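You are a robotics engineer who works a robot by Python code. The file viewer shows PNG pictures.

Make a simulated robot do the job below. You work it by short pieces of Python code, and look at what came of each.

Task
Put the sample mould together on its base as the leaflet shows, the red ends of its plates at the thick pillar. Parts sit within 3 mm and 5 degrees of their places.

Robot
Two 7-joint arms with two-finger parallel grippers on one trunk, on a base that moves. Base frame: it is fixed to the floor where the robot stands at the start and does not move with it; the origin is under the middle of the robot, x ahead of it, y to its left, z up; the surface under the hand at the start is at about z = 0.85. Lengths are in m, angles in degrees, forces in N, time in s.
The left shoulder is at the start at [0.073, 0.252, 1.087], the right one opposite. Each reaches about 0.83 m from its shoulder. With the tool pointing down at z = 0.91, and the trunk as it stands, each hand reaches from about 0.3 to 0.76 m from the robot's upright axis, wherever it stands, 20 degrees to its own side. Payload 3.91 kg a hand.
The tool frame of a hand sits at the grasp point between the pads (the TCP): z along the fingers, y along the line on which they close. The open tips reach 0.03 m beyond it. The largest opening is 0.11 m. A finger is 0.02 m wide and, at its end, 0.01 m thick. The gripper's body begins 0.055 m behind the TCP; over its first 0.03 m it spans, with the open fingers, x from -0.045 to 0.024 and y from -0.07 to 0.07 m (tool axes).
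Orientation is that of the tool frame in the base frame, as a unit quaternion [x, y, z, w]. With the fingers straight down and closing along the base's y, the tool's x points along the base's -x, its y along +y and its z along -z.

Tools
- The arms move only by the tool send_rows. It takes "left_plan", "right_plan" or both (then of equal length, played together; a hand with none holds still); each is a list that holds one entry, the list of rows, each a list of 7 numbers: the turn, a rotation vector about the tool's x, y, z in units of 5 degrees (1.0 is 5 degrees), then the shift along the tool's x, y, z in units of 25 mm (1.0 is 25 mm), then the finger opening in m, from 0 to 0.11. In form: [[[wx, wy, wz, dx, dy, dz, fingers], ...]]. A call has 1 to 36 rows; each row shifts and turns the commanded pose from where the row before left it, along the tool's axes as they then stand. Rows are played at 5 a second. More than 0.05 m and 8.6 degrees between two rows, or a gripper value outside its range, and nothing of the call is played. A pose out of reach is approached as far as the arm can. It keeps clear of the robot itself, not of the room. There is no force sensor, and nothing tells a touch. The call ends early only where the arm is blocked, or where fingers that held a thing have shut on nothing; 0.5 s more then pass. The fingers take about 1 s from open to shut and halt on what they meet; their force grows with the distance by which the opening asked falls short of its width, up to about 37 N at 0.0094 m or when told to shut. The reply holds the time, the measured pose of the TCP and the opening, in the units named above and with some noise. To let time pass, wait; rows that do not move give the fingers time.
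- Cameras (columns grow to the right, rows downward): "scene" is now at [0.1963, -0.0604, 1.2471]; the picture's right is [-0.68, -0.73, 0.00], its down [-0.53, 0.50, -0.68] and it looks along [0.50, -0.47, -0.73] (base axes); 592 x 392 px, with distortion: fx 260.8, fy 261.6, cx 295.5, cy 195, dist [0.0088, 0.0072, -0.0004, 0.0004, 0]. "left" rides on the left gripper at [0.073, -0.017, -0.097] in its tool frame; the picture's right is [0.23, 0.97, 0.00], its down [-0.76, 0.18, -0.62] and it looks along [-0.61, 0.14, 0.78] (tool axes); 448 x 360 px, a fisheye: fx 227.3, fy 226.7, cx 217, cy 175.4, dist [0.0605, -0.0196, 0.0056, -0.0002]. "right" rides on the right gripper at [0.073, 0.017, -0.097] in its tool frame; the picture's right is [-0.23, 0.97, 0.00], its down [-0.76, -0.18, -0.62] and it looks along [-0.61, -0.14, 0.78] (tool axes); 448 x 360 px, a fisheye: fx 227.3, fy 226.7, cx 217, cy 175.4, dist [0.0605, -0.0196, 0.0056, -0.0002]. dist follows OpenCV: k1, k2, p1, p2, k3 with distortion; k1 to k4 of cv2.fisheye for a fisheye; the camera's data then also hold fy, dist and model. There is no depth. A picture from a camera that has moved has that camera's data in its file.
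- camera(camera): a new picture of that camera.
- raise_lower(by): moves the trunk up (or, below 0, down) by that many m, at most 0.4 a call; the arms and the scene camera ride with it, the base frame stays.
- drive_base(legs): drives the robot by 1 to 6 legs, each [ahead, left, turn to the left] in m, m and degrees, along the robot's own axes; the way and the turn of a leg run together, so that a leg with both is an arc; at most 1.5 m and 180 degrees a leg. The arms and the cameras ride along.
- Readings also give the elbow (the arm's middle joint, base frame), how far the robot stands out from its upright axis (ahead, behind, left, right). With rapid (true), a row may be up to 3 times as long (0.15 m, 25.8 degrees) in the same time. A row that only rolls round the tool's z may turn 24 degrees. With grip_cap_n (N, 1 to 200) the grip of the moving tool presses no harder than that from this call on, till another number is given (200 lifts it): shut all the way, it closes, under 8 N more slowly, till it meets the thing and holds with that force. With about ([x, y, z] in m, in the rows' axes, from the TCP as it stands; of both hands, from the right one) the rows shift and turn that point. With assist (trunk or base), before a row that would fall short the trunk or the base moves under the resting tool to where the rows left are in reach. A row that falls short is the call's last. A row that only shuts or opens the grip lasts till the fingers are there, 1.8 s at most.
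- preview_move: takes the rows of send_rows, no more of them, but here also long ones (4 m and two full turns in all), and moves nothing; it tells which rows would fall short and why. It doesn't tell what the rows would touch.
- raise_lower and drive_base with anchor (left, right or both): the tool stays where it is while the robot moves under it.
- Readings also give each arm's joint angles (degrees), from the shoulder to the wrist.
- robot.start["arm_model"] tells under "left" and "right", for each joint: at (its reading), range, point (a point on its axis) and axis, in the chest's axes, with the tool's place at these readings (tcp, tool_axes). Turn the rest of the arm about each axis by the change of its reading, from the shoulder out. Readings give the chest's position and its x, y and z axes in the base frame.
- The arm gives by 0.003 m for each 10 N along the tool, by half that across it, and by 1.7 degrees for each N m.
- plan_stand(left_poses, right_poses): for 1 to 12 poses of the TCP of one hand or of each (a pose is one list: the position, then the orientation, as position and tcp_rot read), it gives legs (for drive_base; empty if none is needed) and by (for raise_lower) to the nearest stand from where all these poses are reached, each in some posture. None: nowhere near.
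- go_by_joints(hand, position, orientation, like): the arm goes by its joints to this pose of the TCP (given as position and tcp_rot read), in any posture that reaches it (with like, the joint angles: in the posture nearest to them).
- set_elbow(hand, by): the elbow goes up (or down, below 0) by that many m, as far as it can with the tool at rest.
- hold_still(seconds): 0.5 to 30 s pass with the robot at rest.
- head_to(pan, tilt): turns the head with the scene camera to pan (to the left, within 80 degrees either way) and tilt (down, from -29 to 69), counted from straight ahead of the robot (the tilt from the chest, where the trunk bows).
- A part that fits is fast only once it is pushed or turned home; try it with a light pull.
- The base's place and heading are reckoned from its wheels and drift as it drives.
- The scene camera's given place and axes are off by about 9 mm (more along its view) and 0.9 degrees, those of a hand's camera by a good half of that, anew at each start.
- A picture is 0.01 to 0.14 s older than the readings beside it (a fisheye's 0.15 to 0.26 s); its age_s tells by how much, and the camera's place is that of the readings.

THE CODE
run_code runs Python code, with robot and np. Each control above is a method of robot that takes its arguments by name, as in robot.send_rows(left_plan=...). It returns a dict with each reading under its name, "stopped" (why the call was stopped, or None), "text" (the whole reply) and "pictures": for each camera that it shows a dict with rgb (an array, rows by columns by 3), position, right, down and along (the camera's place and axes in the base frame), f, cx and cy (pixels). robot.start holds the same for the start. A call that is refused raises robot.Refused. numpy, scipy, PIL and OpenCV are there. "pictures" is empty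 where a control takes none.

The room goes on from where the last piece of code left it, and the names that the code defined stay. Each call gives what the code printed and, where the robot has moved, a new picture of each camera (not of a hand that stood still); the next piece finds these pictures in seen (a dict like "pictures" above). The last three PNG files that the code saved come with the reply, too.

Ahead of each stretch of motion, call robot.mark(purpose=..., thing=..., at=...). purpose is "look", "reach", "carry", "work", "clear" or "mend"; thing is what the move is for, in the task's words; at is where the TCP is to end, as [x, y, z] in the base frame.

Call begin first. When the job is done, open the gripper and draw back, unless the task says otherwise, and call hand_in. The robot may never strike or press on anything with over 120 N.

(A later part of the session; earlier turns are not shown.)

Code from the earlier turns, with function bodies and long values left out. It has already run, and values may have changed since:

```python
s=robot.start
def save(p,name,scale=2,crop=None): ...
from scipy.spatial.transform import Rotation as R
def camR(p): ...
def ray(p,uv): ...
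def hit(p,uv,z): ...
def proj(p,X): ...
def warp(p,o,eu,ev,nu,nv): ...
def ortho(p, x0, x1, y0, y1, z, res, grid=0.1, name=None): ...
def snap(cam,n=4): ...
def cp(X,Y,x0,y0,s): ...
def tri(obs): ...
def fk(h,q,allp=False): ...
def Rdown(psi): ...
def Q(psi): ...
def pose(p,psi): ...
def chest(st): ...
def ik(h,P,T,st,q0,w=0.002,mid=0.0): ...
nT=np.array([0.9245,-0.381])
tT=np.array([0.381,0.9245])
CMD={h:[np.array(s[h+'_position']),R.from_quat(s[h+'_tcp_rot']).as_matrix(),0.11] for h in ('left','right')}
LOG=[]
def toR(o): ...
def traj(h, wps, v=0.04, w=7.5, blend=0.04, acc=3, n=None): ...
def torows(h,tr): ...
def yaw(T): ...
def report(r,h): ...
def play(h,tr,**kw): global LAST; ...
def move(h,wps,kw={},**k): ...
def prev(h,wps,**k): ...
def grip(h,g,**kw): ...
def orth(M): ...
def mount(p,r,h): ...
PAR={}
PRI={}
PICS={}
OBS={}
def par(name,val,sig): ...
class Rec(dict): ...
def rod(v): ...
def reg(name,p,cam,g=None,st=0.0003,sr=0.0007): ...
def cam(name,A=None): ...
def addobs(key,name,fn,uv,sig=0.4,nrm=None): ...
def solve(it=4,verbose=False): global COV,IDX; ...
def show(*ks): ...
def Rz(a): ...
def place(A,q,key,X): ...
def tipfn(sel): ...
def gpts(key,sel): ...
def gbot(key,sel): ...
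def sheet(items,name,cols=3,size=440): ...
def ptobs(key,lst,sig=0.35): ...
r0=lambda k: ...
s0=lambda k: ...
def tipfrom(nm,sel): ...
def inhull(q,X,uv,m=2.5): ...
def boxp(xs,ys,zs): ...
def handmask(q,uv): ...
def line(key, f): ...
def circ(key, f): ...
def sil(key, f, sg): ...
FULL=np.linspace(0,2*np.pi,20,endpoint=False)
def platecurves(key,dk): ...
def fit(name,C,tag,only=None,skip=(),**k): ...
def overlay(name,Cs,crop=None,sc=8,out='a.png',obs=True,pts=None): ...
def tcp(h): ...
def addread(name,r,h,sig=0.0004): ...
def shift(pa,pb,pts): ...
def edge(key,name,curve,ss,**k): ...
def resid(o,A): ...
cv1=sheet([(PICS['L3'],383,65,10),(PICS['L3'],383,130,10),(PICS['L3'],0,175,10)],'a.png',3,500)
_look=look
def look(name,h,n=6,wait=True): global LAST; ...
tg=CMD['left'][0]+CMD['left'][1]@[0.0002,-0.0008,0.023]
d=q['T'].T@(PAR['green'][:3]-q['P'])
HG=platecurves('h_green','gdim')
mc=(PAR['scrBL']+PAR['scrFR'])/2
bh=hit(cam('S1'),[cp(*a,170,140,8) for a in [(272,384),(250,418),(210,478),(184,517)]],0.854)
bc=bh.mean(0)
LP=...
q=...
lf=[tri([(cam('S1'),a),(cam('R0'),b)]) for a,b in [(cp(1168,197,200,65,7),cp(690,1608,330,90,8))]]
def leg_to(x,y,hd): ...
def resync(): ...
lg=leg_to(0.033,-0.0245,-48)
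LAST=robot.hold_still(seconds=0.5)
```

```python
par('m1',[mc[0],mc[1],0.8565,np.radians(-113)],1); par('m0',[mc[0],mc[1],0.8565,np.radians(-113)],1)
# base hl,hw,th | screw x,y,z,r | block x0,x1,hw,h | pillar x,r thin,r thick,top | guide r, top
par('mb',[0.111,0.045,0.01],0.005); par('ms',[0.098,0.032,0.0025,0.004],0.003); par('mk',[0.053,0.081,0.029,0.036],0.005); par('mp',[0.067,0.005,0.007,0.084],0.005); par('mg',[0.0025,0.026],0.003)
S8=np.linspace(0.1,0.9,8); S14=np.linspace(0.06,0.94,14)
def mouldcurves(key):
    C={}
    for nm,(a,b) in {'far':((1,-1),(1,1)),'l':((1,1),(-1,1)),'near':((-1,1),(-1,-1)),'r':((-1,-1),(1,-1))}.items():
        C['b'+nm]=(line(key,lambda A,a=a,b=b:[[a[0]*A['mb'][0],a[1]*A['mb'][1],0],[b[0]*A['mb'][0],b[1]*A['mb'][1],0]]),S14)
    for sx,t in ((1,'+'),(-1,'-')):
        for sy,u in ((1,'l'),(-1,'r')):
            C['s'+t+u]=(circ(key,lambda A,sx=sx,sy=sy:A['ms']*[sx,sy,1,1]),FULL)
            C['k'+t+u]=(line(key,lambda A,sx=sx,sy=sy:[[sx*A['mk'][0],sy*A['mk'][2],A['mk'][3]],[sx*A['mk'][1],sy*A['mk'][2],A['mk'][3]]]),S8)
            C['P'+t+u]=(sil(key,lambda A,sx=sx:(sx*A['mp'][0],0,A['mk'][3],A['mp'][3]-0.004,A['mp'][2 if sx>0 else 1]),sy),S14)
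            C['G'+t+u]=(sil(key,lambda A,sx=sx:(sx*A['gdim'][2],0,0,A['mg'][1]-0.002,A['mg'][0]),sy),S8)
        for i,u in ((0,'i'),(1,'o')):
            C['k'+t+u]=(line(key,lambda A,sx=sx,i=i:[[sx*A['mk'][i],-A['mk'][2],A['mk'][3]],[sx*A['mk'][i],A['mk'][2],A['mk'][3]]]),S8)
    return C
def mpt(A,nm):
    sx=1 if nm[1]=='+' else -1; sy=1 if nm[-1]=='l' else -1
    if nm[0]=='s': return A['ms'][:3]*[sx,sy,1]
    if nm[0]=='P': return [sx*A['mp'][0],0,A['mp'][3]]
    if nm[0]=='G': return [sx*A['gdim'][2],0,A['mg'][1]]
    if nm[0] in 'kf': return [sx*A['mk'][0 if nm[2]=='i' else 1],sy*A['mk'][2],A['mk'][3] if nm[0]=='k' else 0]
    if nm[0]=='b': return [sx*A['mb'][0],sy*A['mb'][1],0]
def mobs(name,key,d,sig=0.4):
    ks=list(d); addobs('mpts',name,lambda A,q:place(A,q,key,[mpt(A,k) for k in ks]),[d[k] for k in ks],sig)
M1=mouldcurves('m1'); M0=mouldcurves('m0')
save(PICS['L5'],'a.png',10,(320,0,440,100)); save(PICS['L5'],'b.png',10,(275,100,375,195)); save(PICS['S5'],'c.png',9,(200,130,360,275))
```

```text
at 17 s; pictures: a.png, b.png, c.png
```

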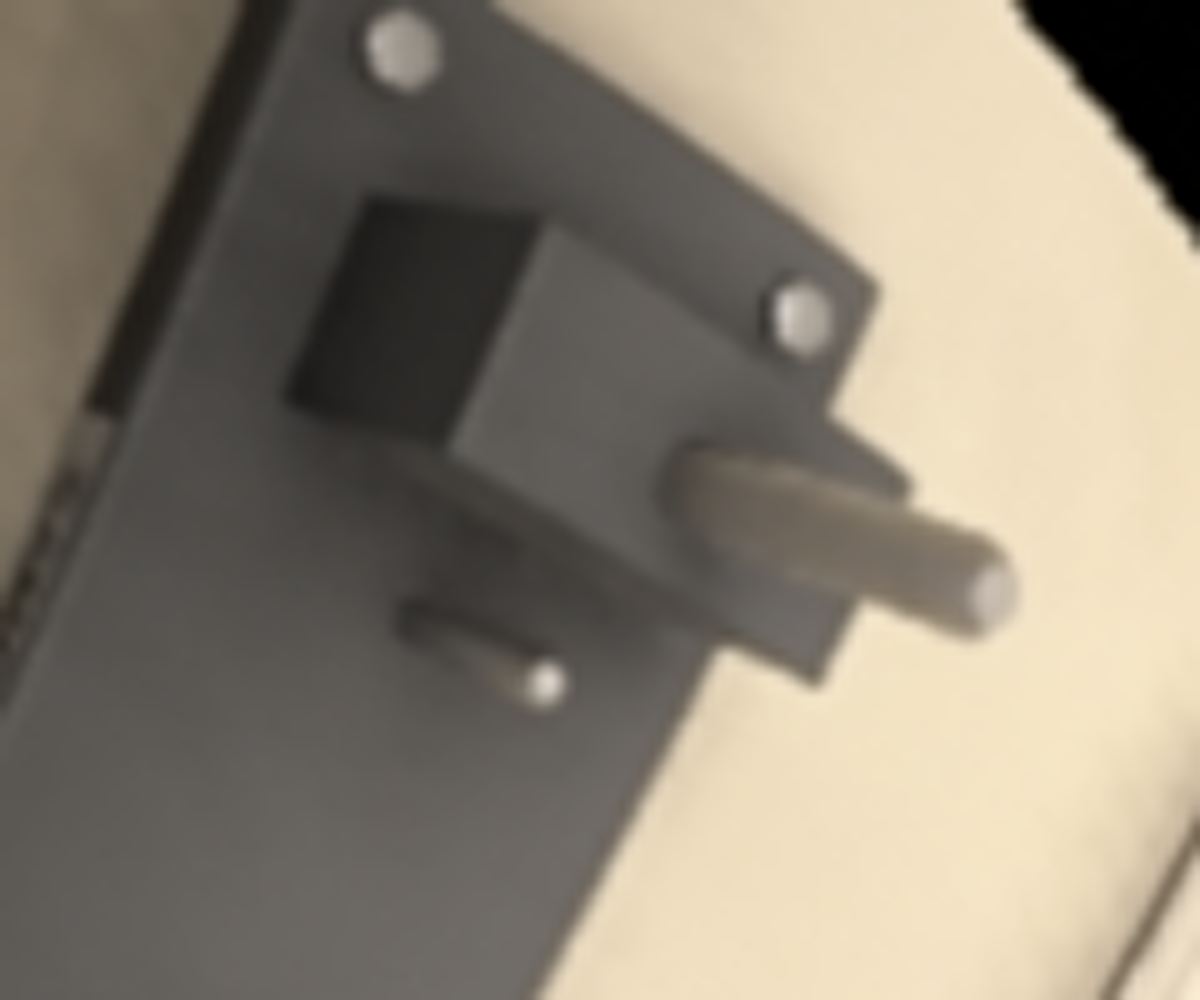

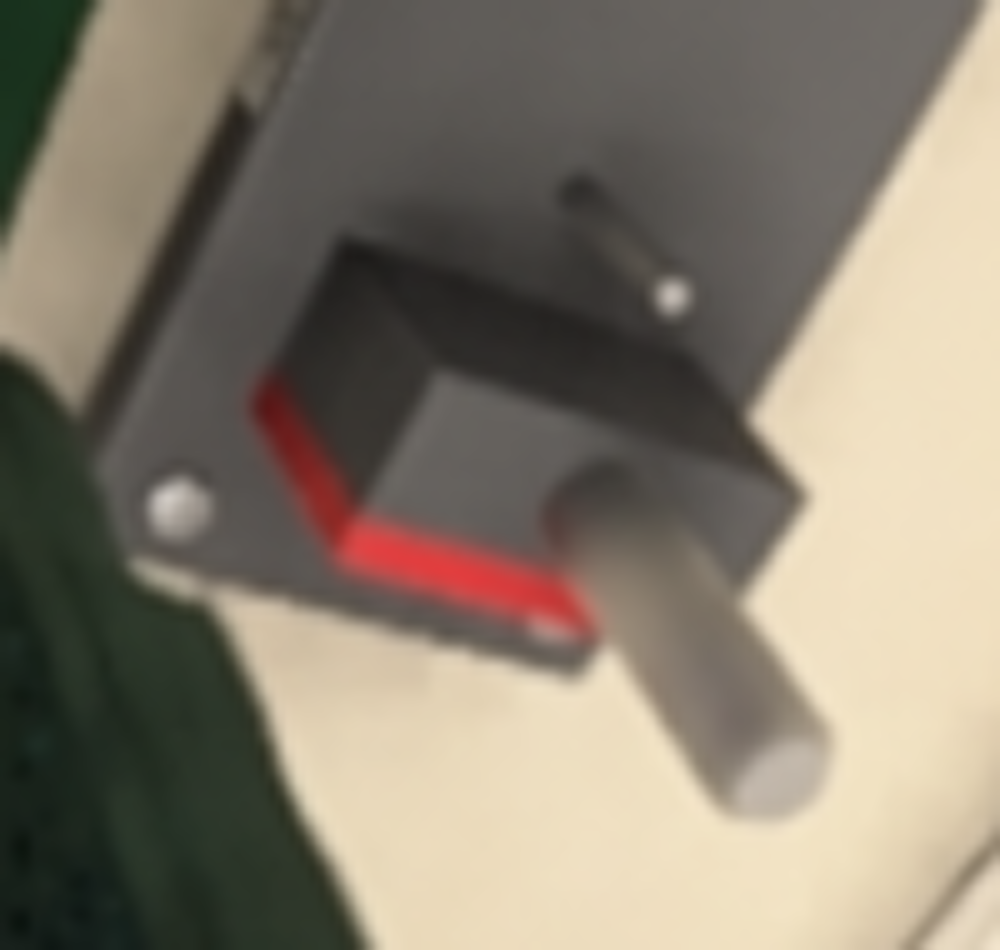

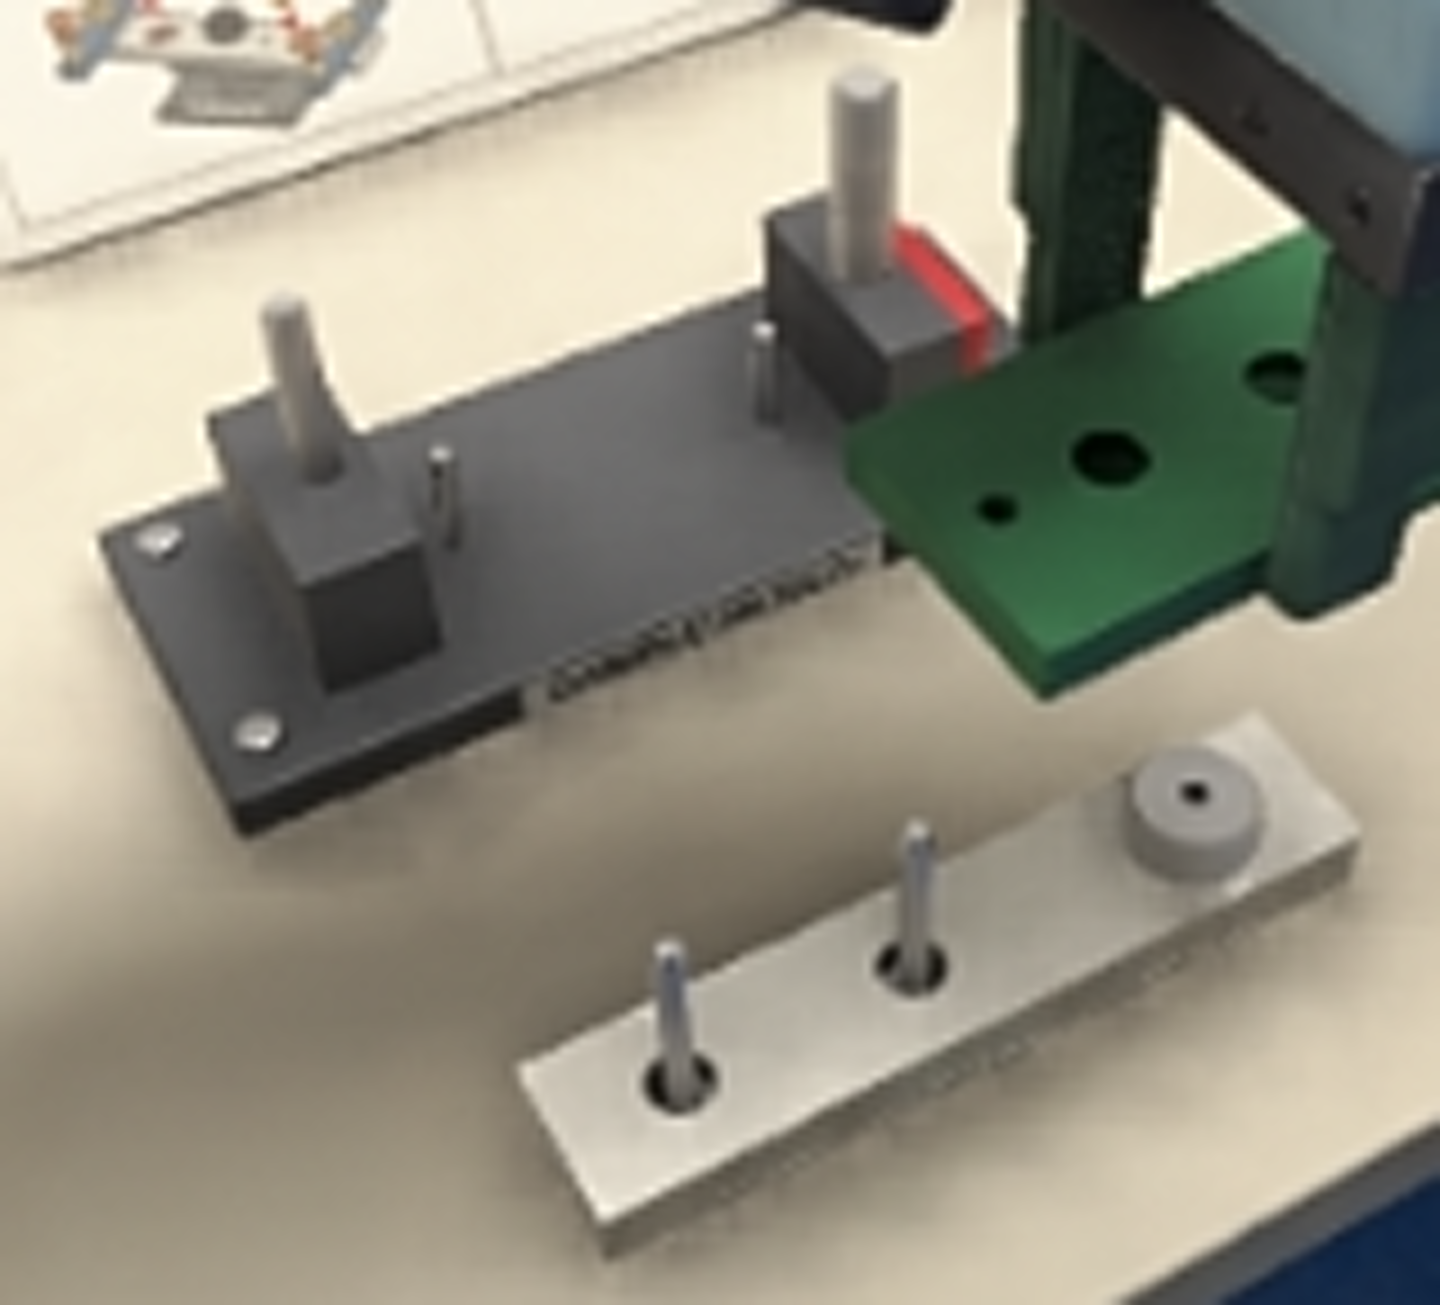

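```python
a_=lambda X,Y:cp(X,Y,320,0,10); b_=lambda X,Y:cp(X,Y,275,100,10); c_=lambda X,Y:cp(X,Y,200,130,9)
mobs('L5','m1',{'s-r':a_(404,49),'s-l':a_(802,318),'P-':a_(992,594),'G-':a_(547,682),'k-or':a_(548,216),'k-ir':a_(446,448),'k-ol':a_(917,480),'k-il':a_(818,690),'f-or':a_(369,196),'f-ir':a_(283,400),'b-l':a_(883,285),
 's+r':b_(180,507),'P+':b_(778,779),'G+':b_(673,297),'k+ir':b_(440,368),'k+il':b_(810,494),'k+or':b_(336,560),'f+ir':b_(343,234),'b+l':b_(577,684)})
mobs('S5','m1',{'s-r':c_(257,731),'s-l':c_(159,540),'P-':c_(284,304),'G-':c_(441,454),'k-or':c_(303,585),'k-ir':c_(421,539),'k-ol':c_(205,414),'f-or':c_(326,692),'f-ir':c_(441,645),'b-l':c_(95,536),'P+':c_(864,83),'G+':c_(764,329),'k+ir':c_(888,358),'k+il':c_(764,214)})
mobs('R0','m0',{'s-r':r0('scrFL'),'s-l':r0('scrBL'),'s+r':r0('scrFR'),'s+l':cp(147,917,140,45,9),'P+':r0('thick top'),'P-':r0('thin top'),'G+':r0('gR'),'G-':r0('gL'),'k+ir':r0('blkR front inner'),'k-or':r0('blkL front outer'),'k-ir':r0('blkL front inner')},0.5)
mobs('S0','m0',{'s-r':s0('scrFL'),'s-l':s0('scrBL'),'s+r':s0('scrFR'),'P+':s0('thick top'),'P-':s0('thin top'),'G+':s0('gR'),'G-':s0('gL'),'k+ir':s0('blkR front inner'),'k-or':s0('blkL front outer'),'k-ir':s0('blkL front inner')},0.5)
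def rawobs(key,name,fn,sig):
    addobs(key,name,fn,[[0,0]],sig); OBS[(name,key)]['raw']=True
rawobs('samez','L5',lambda A,q:A['m0'][2]-A['m1'][2],0.0007)
ptobs('pinRtop',[('S5',c_(918,829)),('R1',cp(1189,381,0,0,3))],0.6)
ptobs('bush1',[('S5',c_(1194,793)),('R1',cp(1095.5,402,0,0,3))],0.4)
def hpts(nm,f): return lambda A,q:f(A,cam(nm,A))
addobs('hg','S5',hpts('L5',gpts('h_green',[2,3,7])),[c_(1110,458),c_(996,510),c_(1045,660)],0.4)
fit('L5',HG,'hg',skip=('near','far'),rng=1.5,minc=5)
solve(5,['L5','S5','R1']); show('m0','m1','mb','ms','mk','mp','mg','gdim','h_green','c_left','c_scene','tip','pinRtop','bush1')
print(PAR['p_L5']*1000,PAR['p_S5']*1000)
overlay('L5',[M1])
```

```text
('L5', 'read') [-0.  0. -0.]
('R1', 'read') [-0.  0. -0.]
('L5', 'mpts') [-0.21 -0.03 -0.16 -0.09  1.58  0.32 -0.11  0.02 -0.07  0.21  0.16  0.32 -0.15  0.09 -0.06 -0.24  0.   -0.34 -0.09  0.16 -0.03 -0.29  0.19  0.18 -1.33 -1.38
 -0.02 -0.09  0.16  0.29 -0.02  0.25  0.19 -0.38  0.05  0.19 -0.01  0.17]
('S5', 'mpts') [ 0.3   0.28 -0.05 -0.02 -0.67 -0.73 -0.07 -0.11 -0.23  0.2   0.12  0.01 -0.16  0.1   0.33  0.33  0.28  0.3   0.34 -0.59  0.1   1.08 -0.02  0.05 -0.22 -0.2
 -0.22 -0.16]
('L5', 'samez') [-0.]
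('S5', 'pinRtop') [-0.01 -0.11]
('R1', 'pinRtop') [-0.03 -0.14]
('S5', 'bush1') [-0.01 -0.05]
('R1', 'bush1') [-0.01 -0.06]
('S5', 'hg') [-0.13  0.07  0.11  0.05  0.17 -0.38]
('L5', 'hgl') n9 mean -0.02 rms 0.09
('L5', 'hgr') n6 mean -0.00 rms 0.16
('L5', 'hgg+') n19 mean 0.09 rms 0.11
('L5', 'hgp+') n17 mean -0.06 rms 0.20
('L5', 'hgp-') n20 mean 0.01 rms 0.14
('L5', 'hgg-') n20 mean 0.06 rms 0.28
m0 [ 0.4461 -0.471   0.8588 -1.9661] +- [0.0007 0.0007 0.0018 0.0039]
m1 [ 0.4464 -0.4709  0.8592 -1.9715] +- [0.0007 0.0007 0.0018 0.0023]
mb [0.1089 0.0422 0.01  ] +- [0.0005 0.0006 0.005 ]
ms [0.0981 0.0319 0.0008 0.004 ] +- [0.0003 0.0003 0.0006 0.003 ]
mk [0.0553 0.0816 0.0287 0.0342] +- [0.0002 0.0003 0.0002 0.0005]
mp [0.0664 0.005  0.007  0.0824] +- [0.0003 0.005  0.005  0.0006]
mg [0.0025 0.0267] +- [0.003  0.0006]
gdim [0.0508 0.029  0.0399 0.018  0.0033 0.0065 0.0104] +- [0.0001 0.0001 0.0001 0.0001 0.     0.     0.0004]
h_green [-0.      0.0004 -0.025  -0.0019  0.0005 -0.0018] +- [0.0005 0.0002 0.0015 0.0019 0.0044 0.0031]
c_left [-0.0098 -0.0037  0.0034 -0.0032  0.0038 -0.0075] +- [0.0014 0.0017 0.0011 0.0003 0.0009 0.0013]
c_scene [-0.0022  0.0077  0.0024  0.0095 -0.0012  0.0018] +- [0.0019 0.0018 0.0012 0.0008 0.0013 0.0011]
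tip [0.0098 0.0094 0.0325 0.    ] +- [0.0004 0.0005 0.0014 0.0003]
pinRtop [ 0.3123 -0.4034  0.9059] +- [0.0015 0.0013 0.0027]
bush1 [ 0.2873 -0.4633  0.8729] +- [0.0011 0.0012 0.0023]
[ 0.0758 -0.0395  0.0255  0.8156  0.0721 -0.1854] [-0.4125 -0.3001  0.4007  0.1709 -0.1715  0.1953]
L5 crop (272, 0, 428, 187) 6
at 17 s; pictures: a.png
```

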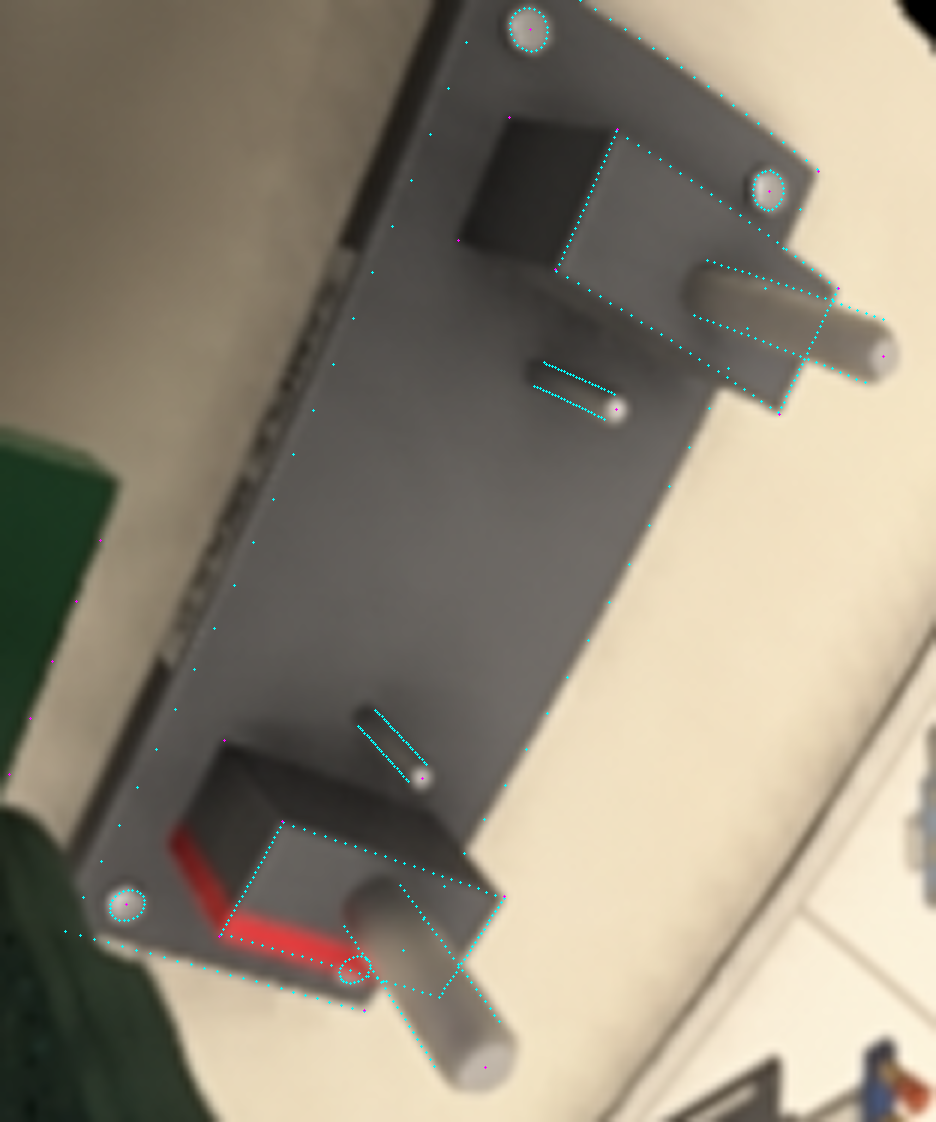

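```python
par('mp2',[0.002],0.003)
_mpt=mpt
def mpt(A,nm):
    p=np.array(_mpt(A,nm),float)
    if nm=='P+': p[2]+=A['mp2'][0]
    return p
for k,o in OBS.items():
    if k[1]=='mpts': o['used']=o['used']+['mp2']; o.pop('J',None)
fit('L5',M1,'m',only=('s-r','s-l','s+r','bl','bnear','k+i','k-r','P+l','P+r','P-l','P-r'),rng=1.5,minc=8)
solve(4); show('m1','mb','ms','mk','mp','mp2','mg')
def tcp_for(hk,target,yaw_,local=[0,0,0]):
    # tool pose that puts the held part's point `local` at target with the part's heading yaw_
    v=PAR[hk]; psi=yaw_-(v[3] if len(v)>3 else 0)
    Y=place(PAR,{'T':Rdown(np.degrees(psi)),'P':np.zeros(3)},hk,local)[0]
    return np.asarray(target)-Y,np.degrees(psi)
m=PAR['m1']; tg,psi=tcp_for('h_green',m[:3]+[0,0,0.0102+0.043],m[3]); print(tg,psi)
wp=[(tg+[0,0,0.05],psi,None),(tg,psi,None)]
if prev('left',wp):
    r=move('left',wp,v=0.03)
    look('L6','left'); look('S6','scene',wait=False)
    overlay('L6',[M1,HG],crop=(150,0,330,215),sc=6); overlay('S6',[M1],out='b.png')
```

```text
no edge L5 ms+r
m1 [ 0.4463 -0.4708  0.8592 -1.9735] +- [0.0006 0.0007 0.0018 0.0022]
mb [0.109  0.0427 0.01  ] +- [0.0004 0.0005 0.005 ]
ms [0.098  0.0319 0.0011 0.004 ] +- [0.0003 0.0002 0.0005 0.0001]
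mk [0.0553 0.0815 0.0287 0.0343] +- [0.0002 0.0003 0.0002 0.0005]
mp [0.0658 0.005  0.0076 0.0805] +- [0.0002 0.0001 0.0001 0.0006]
mp2 [0.0047] +- [0.0006]
mg [0.0025 0.0269] +- [0.003  0.0006]
[ 0.446  -0.4707  0.9375] -112.9550577127314
8 every row is in reach
left t 19.3 stop None pos [0.4462, -0.4704, 0.9358] err mm [ 0.2  0.3 -1.7] rot err [-0.16  0.03 -0.05] psi -113.0 grip 0.0578
   q [124.3, 2.8, -88.9, 58.1, 92.3, -92.9, -9.8] elbow [0.4845, -0.1639, 1.1075] base [0.0365, -0.025, -48.0] chest [0.0744, -0.0647, 1.098]
L6 tool by camera [ 0.4453 -0.4709  0.938 ] minus cmd mm [-0.67 -0.24  0.53] rot [-0.16 -0.03 -0.01]
S6 crop (200, 132, 332, 227) 9
at 20 s; pictures: scene, left, a.png, b.png
```

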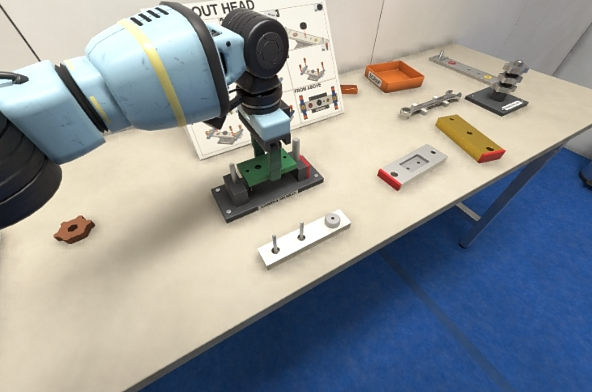

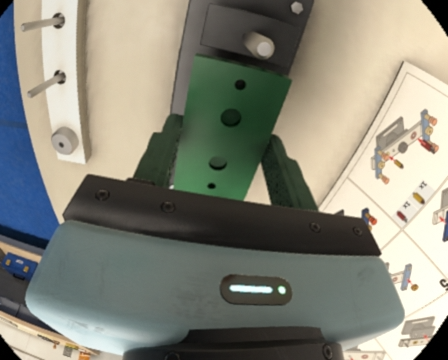

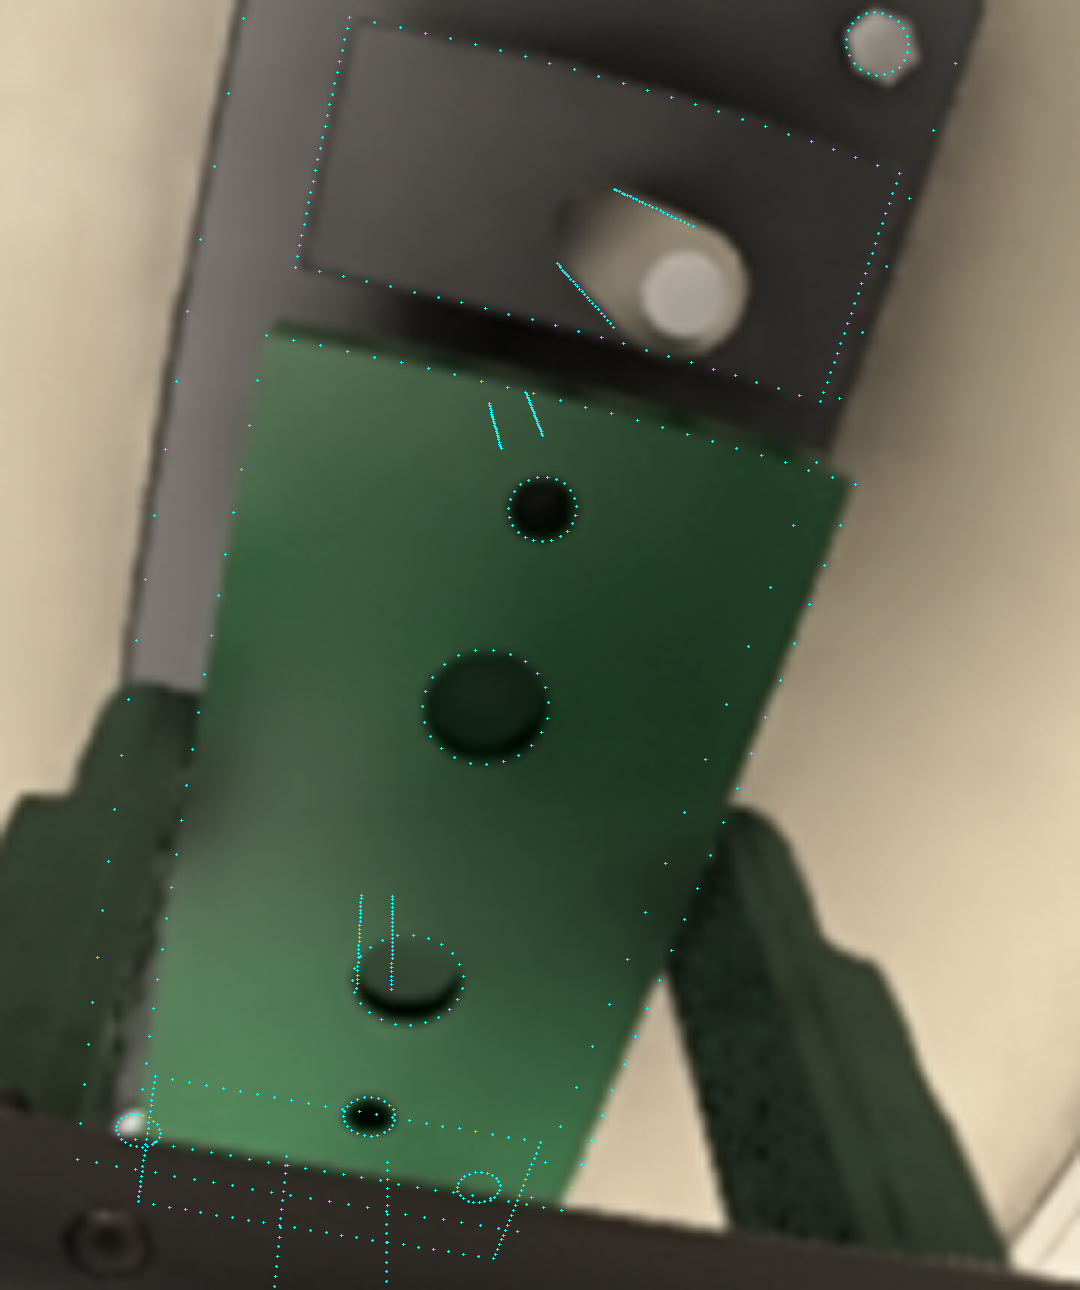

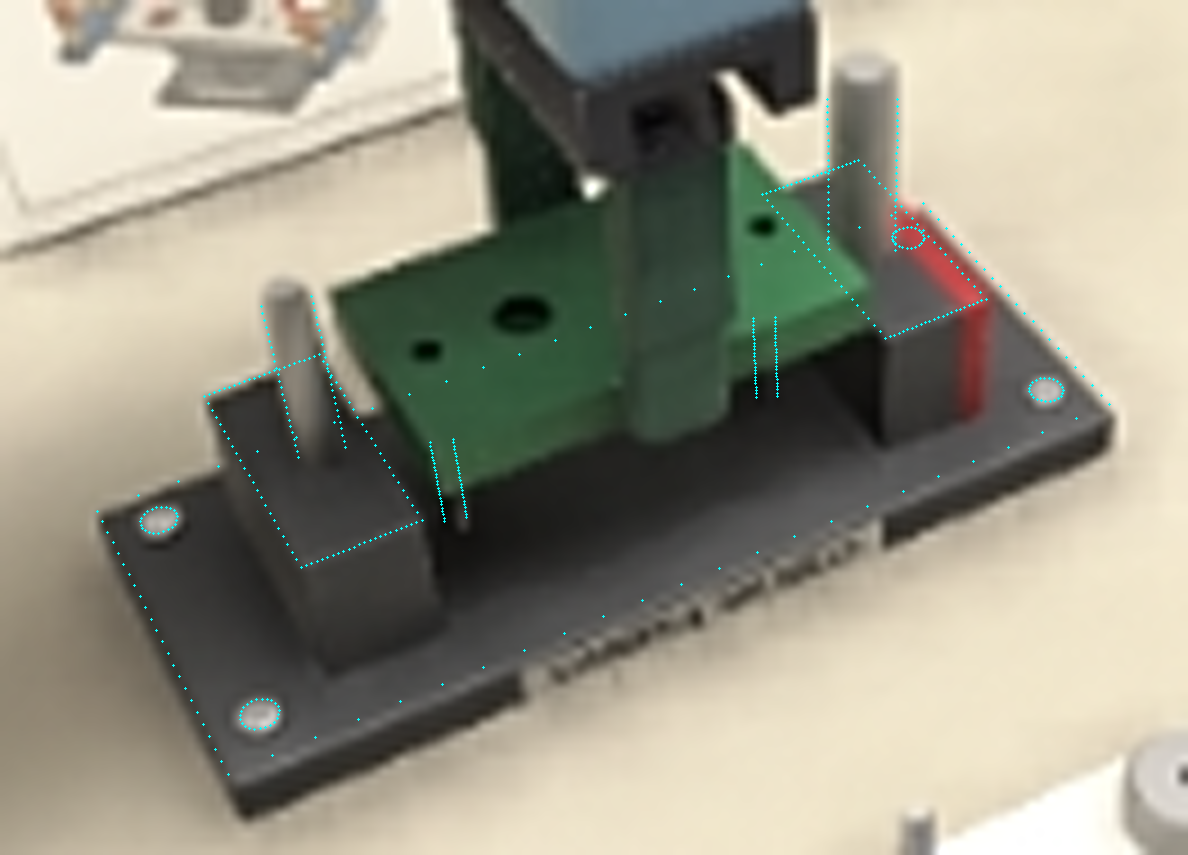

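```python
par('mp3',[0.0032,0.0057],0.002)
def mouldcurves2(key):
    C=mouldcurves(key)
    C['T-']=(circ(key,lambda A:(-A['mp'][0],0,A['mp'][3],A['mp3'][0])),FULL)
    C['T+']=(circ(key,lambda A:(A['mp'][0],0,A['mp'][3]+A['mp2'][0],A['mp3'][1])),FULL)
    return C
M1=mouldcurves2('m1')
def heldmask(hk,l,w,t,nm=None):
    return lambda q,uv: inhull(q,place(PAR,q if nm is None else cam(nm),hk,boxp([-l,l],[-w,w],[0,-t])),uv)
gm=heldmask('h_green',0.051,0.029,0.0102)
a_=lambda X,Y:cp(X,Y,150,0,6); c_=lambda X,Y:cp(X,Y,200,132,9)
mobs('L6','m1',{'s-l':a_(883,47),'P-':a_(686,294),'k-or':a_(357,20),'k-ir':a_(303,265)},0.5)
mobs('S6','m1',{'s-r':c_(260,714),'s-l':c_(159,522),'s+r':c_(1046,390),'P-':c_(285,286),'P+':c_(865,67),'k-ol':c_(205,397),'f+ir':c_(885,447)})
addobs('hg','S6',hpts('L6',gpts('h_green',[0,2,3,6])),[c_(763,226),c_(522,314),c_(427,351),c_(326,291)],0.3)
solve(2)
for it in range(2):
    fit('L6',M1,'m',only=('T-','k-i','k-r','k-o','P-l','P-r','s-l'),rng=1.5,minc=3,mask=gm)
    fit('L6',HG,'hg',skip=('near','far'),rng=1.5,minc=5)
    solve(3)
solve(1,['L6','S6']); show('m1','mk','mp','mp2','mp3','h_green','c_left')
def rel(nm,hk,mk,local=[0,0,0]):
    q=cam(nm); m=PAR[mk]; Y=place(PAR,q,hk,[local,np.add(local,[1,0,0]),np.add(local,[0,1,0])])
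    Z=(Y-m[:3])@Rz(m[3]); d=Z[1]-Z[0]; e=Z[2]-Z[0]
    print(nm,hk,'in',mk,'mm',(Z[0]*1000).round(2),'yaw %.2f pitch %.2f roll %.2f'%(np.degrees(np.arctan2(d[1],d[0])),np.degrees(d[2]),np.degrees(e[2])),'| fit-read mm',((q['P']-PICS[nm]['read'])*1000).round(2),'fit-campose',(PAR['p_'+nm][3:]*1000).round(2))
    return Z[0],np.arctan2(d[1],d[0])
rel('L5','h_green','m1'); rel('L6','h_green','m1')
overlay('L6',[M1,HG],crop=(180,0,320,110),sc=9)
```

```text
('L6', 'read') [-0. -0.  0.]
('L6', 'mpts') [-0.09 -0.28 -0.33  0.03 -0.46 -0.64 -0.62  0.23]
('S6', 'mpts') [ 0.09  0.08  0.11 -0.14  0.11  0.07 -0.22  0.   -0.16 -0.08 -0.06 -0.06  0.04  0.18]
('S6', 'hg') [-0.06  0.07  0.07  0.17 -0.04 -0.    0.04 -0.32]
('L6', 'ms-l') n15 mean 0.11 rms 0.29
('L6', 'mP-l') n14 mean 0.03 rms 0.08
('L6', 'mk-r') n8 mean -0.22 rms 0.85
('L6', 'mP-r') n14 mean 0.05 rms 0.07
('L6', 'mk-i') n8 mean -0.02 rms 0.30
('L6', 'mk-o') n8 mean -0.09 rms 0.58
('L6', 'mT-') n17 mean -0.00 rms 0.14
('L6', 'hgl') n9 mean -0.00 rms 0.09
('L6', 'hgr') n6 mean -0.06 rms 0.21
('L6', 'hgg+') n19 mean 0.04 rms 0.08
('L6', 'hgp+') n18 mean -0.09 rms 0.24
('L6', 'hgp-') n20 mean 0.03 rms 0.10
('L6', 'hgg-') n20 mean 0.15 rms 0.17
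m1 [ 0.4467 -0.4708  0.8596 -1.9736] +- [0.0003 0.0005 0.0016 0.0019]
mk [0.0554 0.0817 0.0289 0.0341] +- [0.0001 0.0002 0.0001 0.0004]
mp [0.0659 0.0049 0.0076 0.0804] +- [0.0001 0.0001 0.0001 0.0006]
mp2 [0.0045] +- [0.0005]
mp3 [0.003  0.0057] +- [0.0001 0.002 ]
h_green [-0.0001  0.0003 -0.0248 -0.0014  0.0001 -0.0019] +- [0.0005 0.0002 0.0015 0.0016 0.0042 0.0028]
c_left [-0.01   -0.0028  0.0036 -0.0034  0.0038 -0.0078] +- [0.0011 0.0014 0.0011 0.0003 0.0009 0.0012]
L5 h_green in m1 mm [  45.47 -145.06  117.  ] yaw 2.11 pitch 0.01 roll -0.01 | fit-read mm [-0.29 -0.05 -0.05] fit-campose [ 0.94  0.01 -0.12]
L6 h_green in m1 mm [-0.05 -0.76 52.09] yaw 0.05 pitch 0.22 roll 0.09 | fit-read mm [-0.4  -0.12  0.44] fit-campose [ 0.37  0.45 -1.43]
at 20 s; pictures: a.png
```

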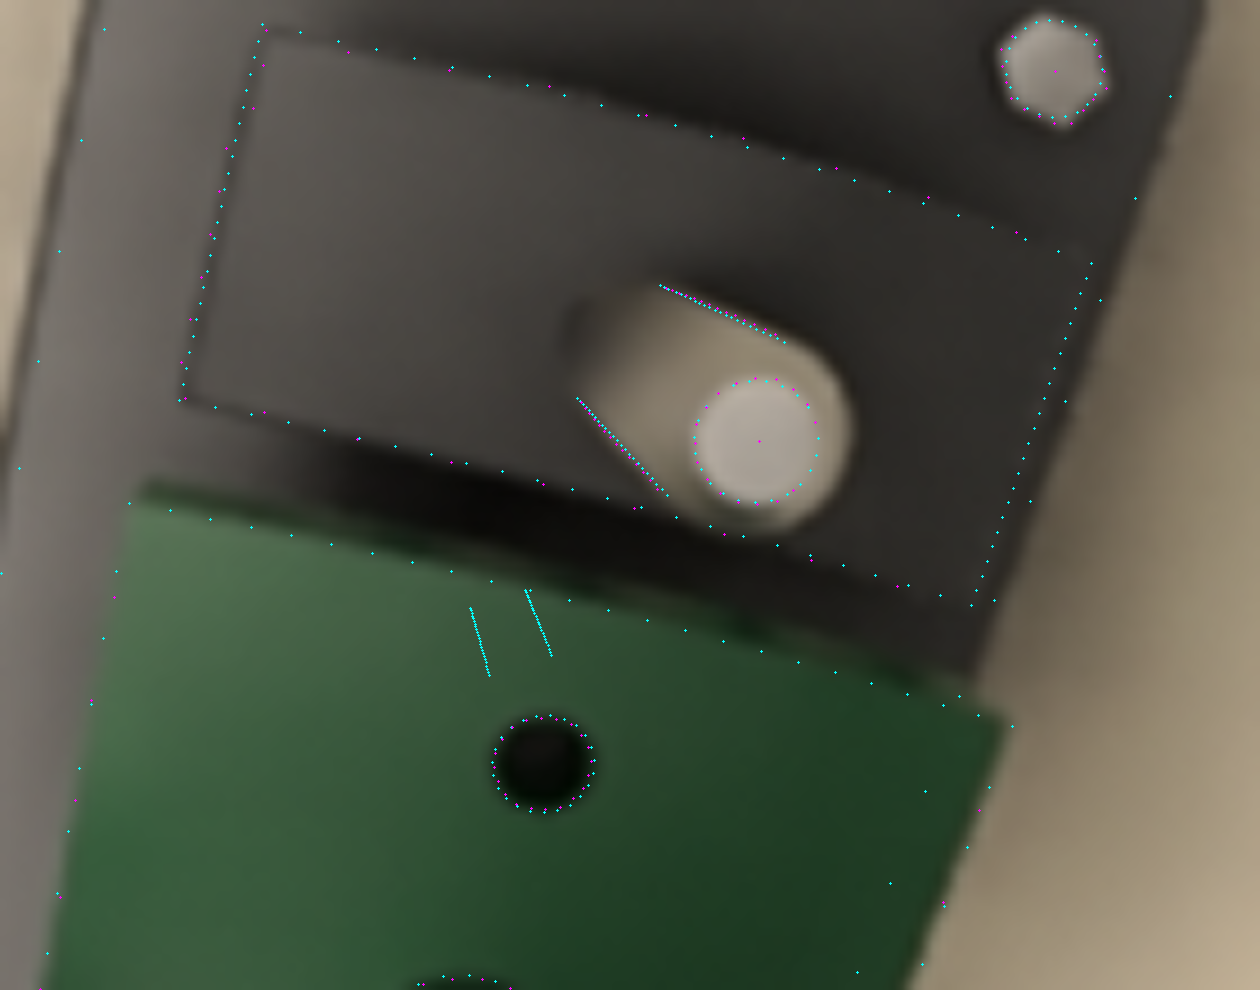

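```python
print(PICS['L6']['read'])
def nudge(h,mk,d,dyaw=0,**k):
    return move(h,[(CMD[h][0]+Rz(PAR[mk][3])@np.array(d),Rz(dyaw)@CMD[h][1],None)],**k)
r=nudge('left','m1',[0.00005,0.00076,-0.0125],v=0.005)
look('L7','left'); report(LAST,'left')
for rg in (2.5,1.5):
    fit('L7',M1,'m',only=('T-','k-i','P-l','P-r','s-l'),rng=rg,minc=3,mask=gm)
    fit('L7',HG,'hg',skip=('near','far','g-'),rng=1.5,minc=5)
    solve(3)
solve(1,['L7']); rel('L7','h_green','m1')
overlay('L7',[M1,HG],crop=(180,0,320,110),sc=9)
```

```text
[ 0.4461 -0.4703  0.9361]
left t 21.3 stop None pos [0.4467, -0.4709, 0.9254] err mm [0.  0.1 0.4] rot err [-0.16  0.03 -0.05] psi -113.0 grip 0.0578
   q [123.1, 2.7, -89.2, 57.9, 91.6, -92.0, -9.9] elbow [0.486, -0.1629, 1.1042] base [0.0365, -0.025, -48.0] chest [0.0743, -0.0647, 1.098]
L7 tool by camera [ 0.4472 -0.4728  0.9254] minus cmd mm [ 0.5  -1.8   0.47] rot [-0.26 -0.01  0.13]
left t 21.8 stop None pos [0.4467, -0.471, 0.9253] err mm [ 0.  -0.   0.3] rot err [-0.16  0.03 -0.05] psi -113.0 grip 0.0578
   q [123.1, 2.7, -89.2, 57.9, 91.5, -92.0, -9.9] elbow [0.4875, -0.1629, 1.1019] base [0.0365, -0.025, -48.0] chest [0.0743, -0.0647, 1.098]
('L7', 'read') [-0. -0. -0.]
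('L7', 'ms-l') n13 mean -0.04 rms 0.27
('L7', 'mP-l') n14 mean 0.08 rms 0.12
('L7', 'mP-r') n14 mean -0.01 rms 0.09
('L7', 'mk-i') n8 mean 0.10 rms 0.30
('L7', 'mT-') n18 mean -0.00 rms 0.27
('L7', 'hgl') n9 mean 0.00 rms 0.08
('L7', 'hgr') n6 mean -0.06 rms 0.32
('L7', 'hgg+') n19 mean 0.03 rms 0.06
('L7', 'hgp+') n18 mean -0.06 rms 0.17
('L7', 'hgp-') n20 mean 0.02 rms 0.11
L7 h_green in m1 mm [ 0.46  0.32 40.66] yaw 0.19 pitch 0.31 roll 0.13 | fit-read mm [-0.07 -0.38 -0.13] fit-campose [-0.54  1.39 -0.24]
at 22 s; pictures: scene, left, a.png
```

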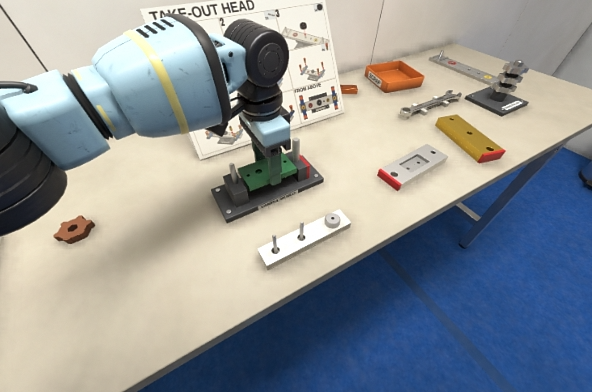

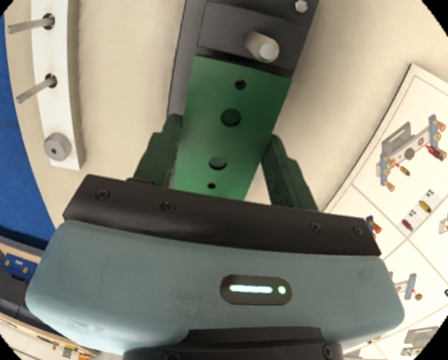

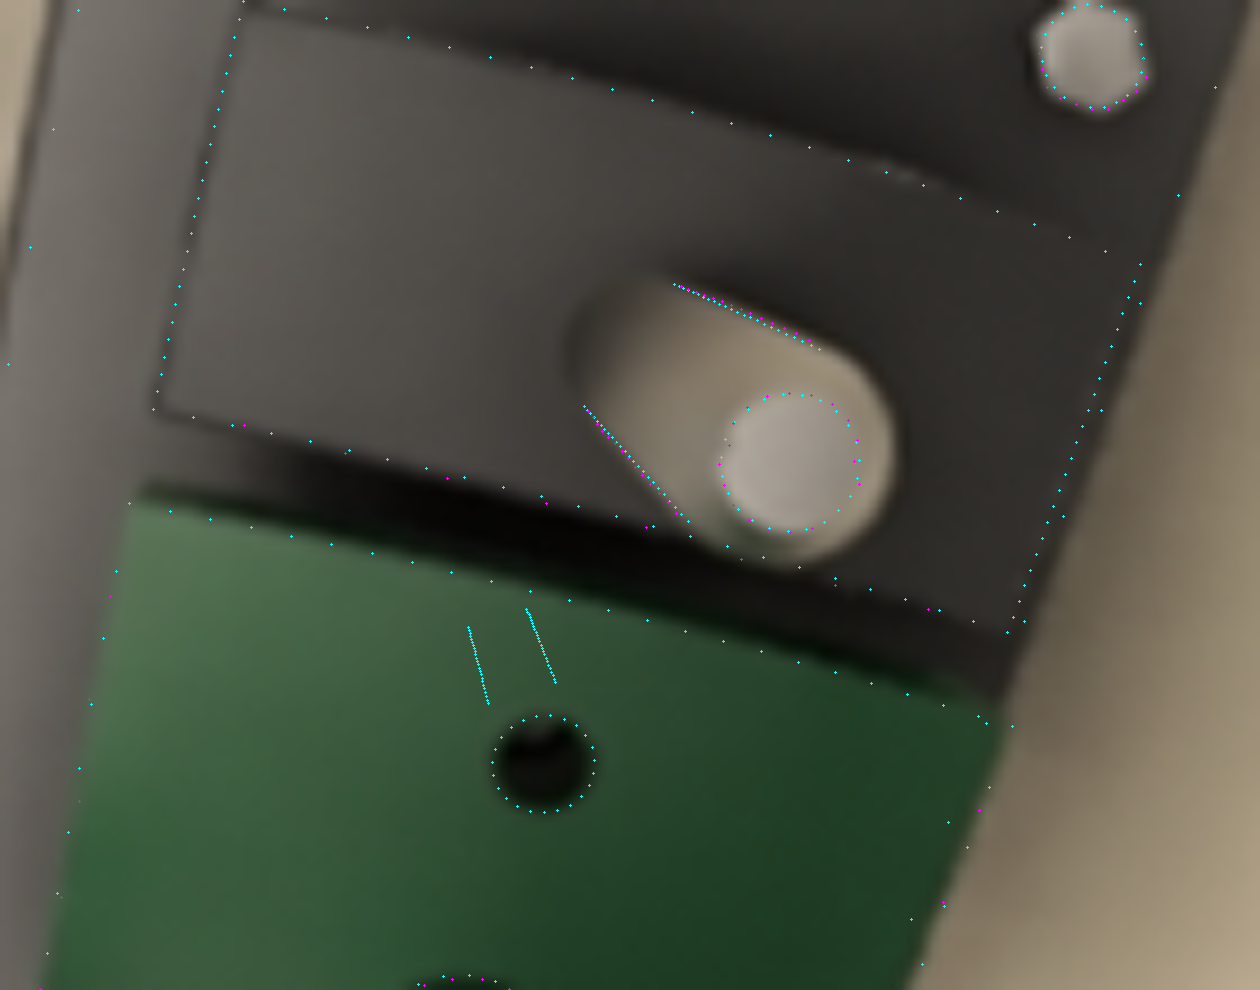

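```python
def addread(name,r,h,sig=0.00025):
    P0=np.array(r[h+'_position']); T0=R.from_quat(r[h+'_tcp_rot']).as_matrix(); PICS[name]['read']=P0; PICS[name]['readT']=T0
    def f(A,q):
        E=q['T']@T0.T; return np.r_[q['P']-P0,(E[2,1]-E[1,2])/2,(E[0,2]-E[2,0])/2,(E[1,0]-E[0,1])/2]
    rawobs('read',name,f,np.array([sig]*3+[0.0007]*3))
    PRI['p_'+name][1][:]=[0.0015]*3+[0.0009]*3
addread('L0',s,'left'); addread('R0',s,'right')
for nm,rot in (('L3',LOG[1][2]['left_tcp_rot']),('L4',LOG[3][2]['left_tcp_rot']),('L5',[0.824,0.566,0.001,0]),('L6',LOG[5][2]['left_tcp_rot']),('L7',LAST['left_tcp_rot'])):
    addread(nm,{'left_position':PICS[nm]['read'],'left_tcp_rot':rot},'left')
addread('R1',{'right_position':PICS['R1']['read'],'right_tcp_rot':[0.405,0.914,0.001,0]},'right')
def look(name,h,n=6,wait=True):
    global LAST
    if wait: LAST=robot.hold_still(seconds=0.5)
    reg(name,snap(h,n),h,**({'sr':0.0015,'st':0.0006} if h=='scene' else {}))
    if h!='scene':
        q=cam(name); addread(name,LAST,h); PICS[name]['cmd']=CMD[h][0].copy()
        PAR['p_'+name][:3]=R.from_matrix(PICS[name]['readT']@q['T'].T).as_rotvec(); PAR['p_'+name][3:]=PICS[name]['read']-cam(name)['P']
        print(name,'read',PICS[name]['read'],'minus cmd',((PICS[name]['read']-CMD[h][0])*1000).round(1))
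solve(4); show('m1','c_left','tip','green','h_green','gdim')
for nm in ('L0','L3','L5','L6','L7'): rel(nm,'h_green','m1')
```

```text
m1 [ 0.447  -0.4706  0.86   -1.9746] +- [0.0003 0.0005 0.0016 0.0018]
c_left [-0.0096 -0.0024  0.0029 -0.0034  0.0039 -0.0081] +- [0.001  0.0013 0.001  0.0003 0.0009 0.0012]
tip [0.0098 0.0095 0.0326 0.0002] +- [0.0004 0.0004 0.0014 0.0003]
green [ 0.4935 -0.0994  0.8569 -1.0991] +- [0.0004 0.0003 0.0015 0.0015]
h_green [-0.0003  0.0003 -0.0244 -0.0005  0.0002 -0.0013] +- [0.0004 0.0002 0.0015 0.0015 0.004  0.0026]
gdim [0.0507 0.029  0.0399 0.018  0.0033 0.0065 0.0104] +- [0.0001 0.0001 0.0001 0.0001 0.     0.     0.0004]
L0 h_green in m1 mm [-382.4  -183.3   305.92] yaw 113.22 pitch 0.09 roll -0.01 | fit-read mm [0.23 0.01 0.03] fit-campose [-0.47 -0.11  0.61]
L3 h_green in m1 mm [-360.41 -102.32   19.45] yaw 50.07 pitch -0.03 roll -0.06 | fit-read mm [-0.01  0.26  0.05] fit-campose [-0.85 -0.88 -0.29]
L5 h_green in m1 mm [  45.46 -145.11  116.98] yaw 2.11 pitch -0.02 roll 0.05 | fit-read mm [-0.1   0.14 -0.11] fit-campose [ 1.17  0.23 -0.2 ]
L6 h_green in m1 mm [-0.09 -0.67 51.92] yaw 0.12 pitch 0.21 roll 0.06 | fit-read mm [-0.05 -0.12  0.23] fit-campose [ 0.83  0.44 -1.66]
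L7 h_green in m1 mm [ 0.39  0.16 40.79] yaw 0.14 pitch 0.24 roll 0.06 | fit-read mm [-0.08 -0.17 -0.1 ] fit-campose [-0.3   1.45 -0.13]
at 22 s; pictures: none, as the robot has not moved
```

```python
p0=CMD['left'][0]; Rm=Rz(PAR['m1'][3])
r=move('left',[(p0+Rm@[-0.0003,-0.0001,-0.0025],Rz(-0.002)@CMD['left'][1],None),(p0+Rm@[-0.0003,-0.0001,-0.0105],None,None)],v=0.003)
ez=r['left_position'][2]-CMD['left'][0][2]
if ez<0.0012:
    r=nudge('left','m1',[0,0,-0.0200],v=0.005)
look('L8','left'); look('S8','scene',wait=False)
overlay('L8',[M1,HG],crop=(150,0,330,215),sc=6); save(PICS['S8'],'b.png',9,(200,132,332,227))
```

```text
left t 23.2 stop None pos [0.4468, -0.4713, 0.9134] err mm [ 0.1 -0.6 -1.1] rot err [-0.16  0.03  0.07] psi -113.0 grip 0.0578
   q [122.1, 2.9, -89.4, 58.2, 90.9, -91.2, -9.8] elbow [0.4858, -0.1651, 1.0964] base [0.0365, -0.025, -48.0] chest [0.0744, -0.0647, 1.098]
left t 24.7 stop None pos [0.4474, -0.471, 0.8951] err mm [ 0.7 -0.3  0.6] rot err [-0.16  0.03  0.07] psi -113.0 grip 0.0578
   q [120.4, 2.9, -89.9, 58.3, 89.7, -89.9, -9.7] elbow [0.4873, -0.1667, 1.0874] base [0.0365, -0.025, -48.0] chest [0.0743, -0.0647, 1.098]
L8 read [ 0.4473 -0.4711  0.895 ] minus cmd [ 0.6 -0.4  0.5]
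at 25 s; pictures: scene, left, a.png, b.png
```

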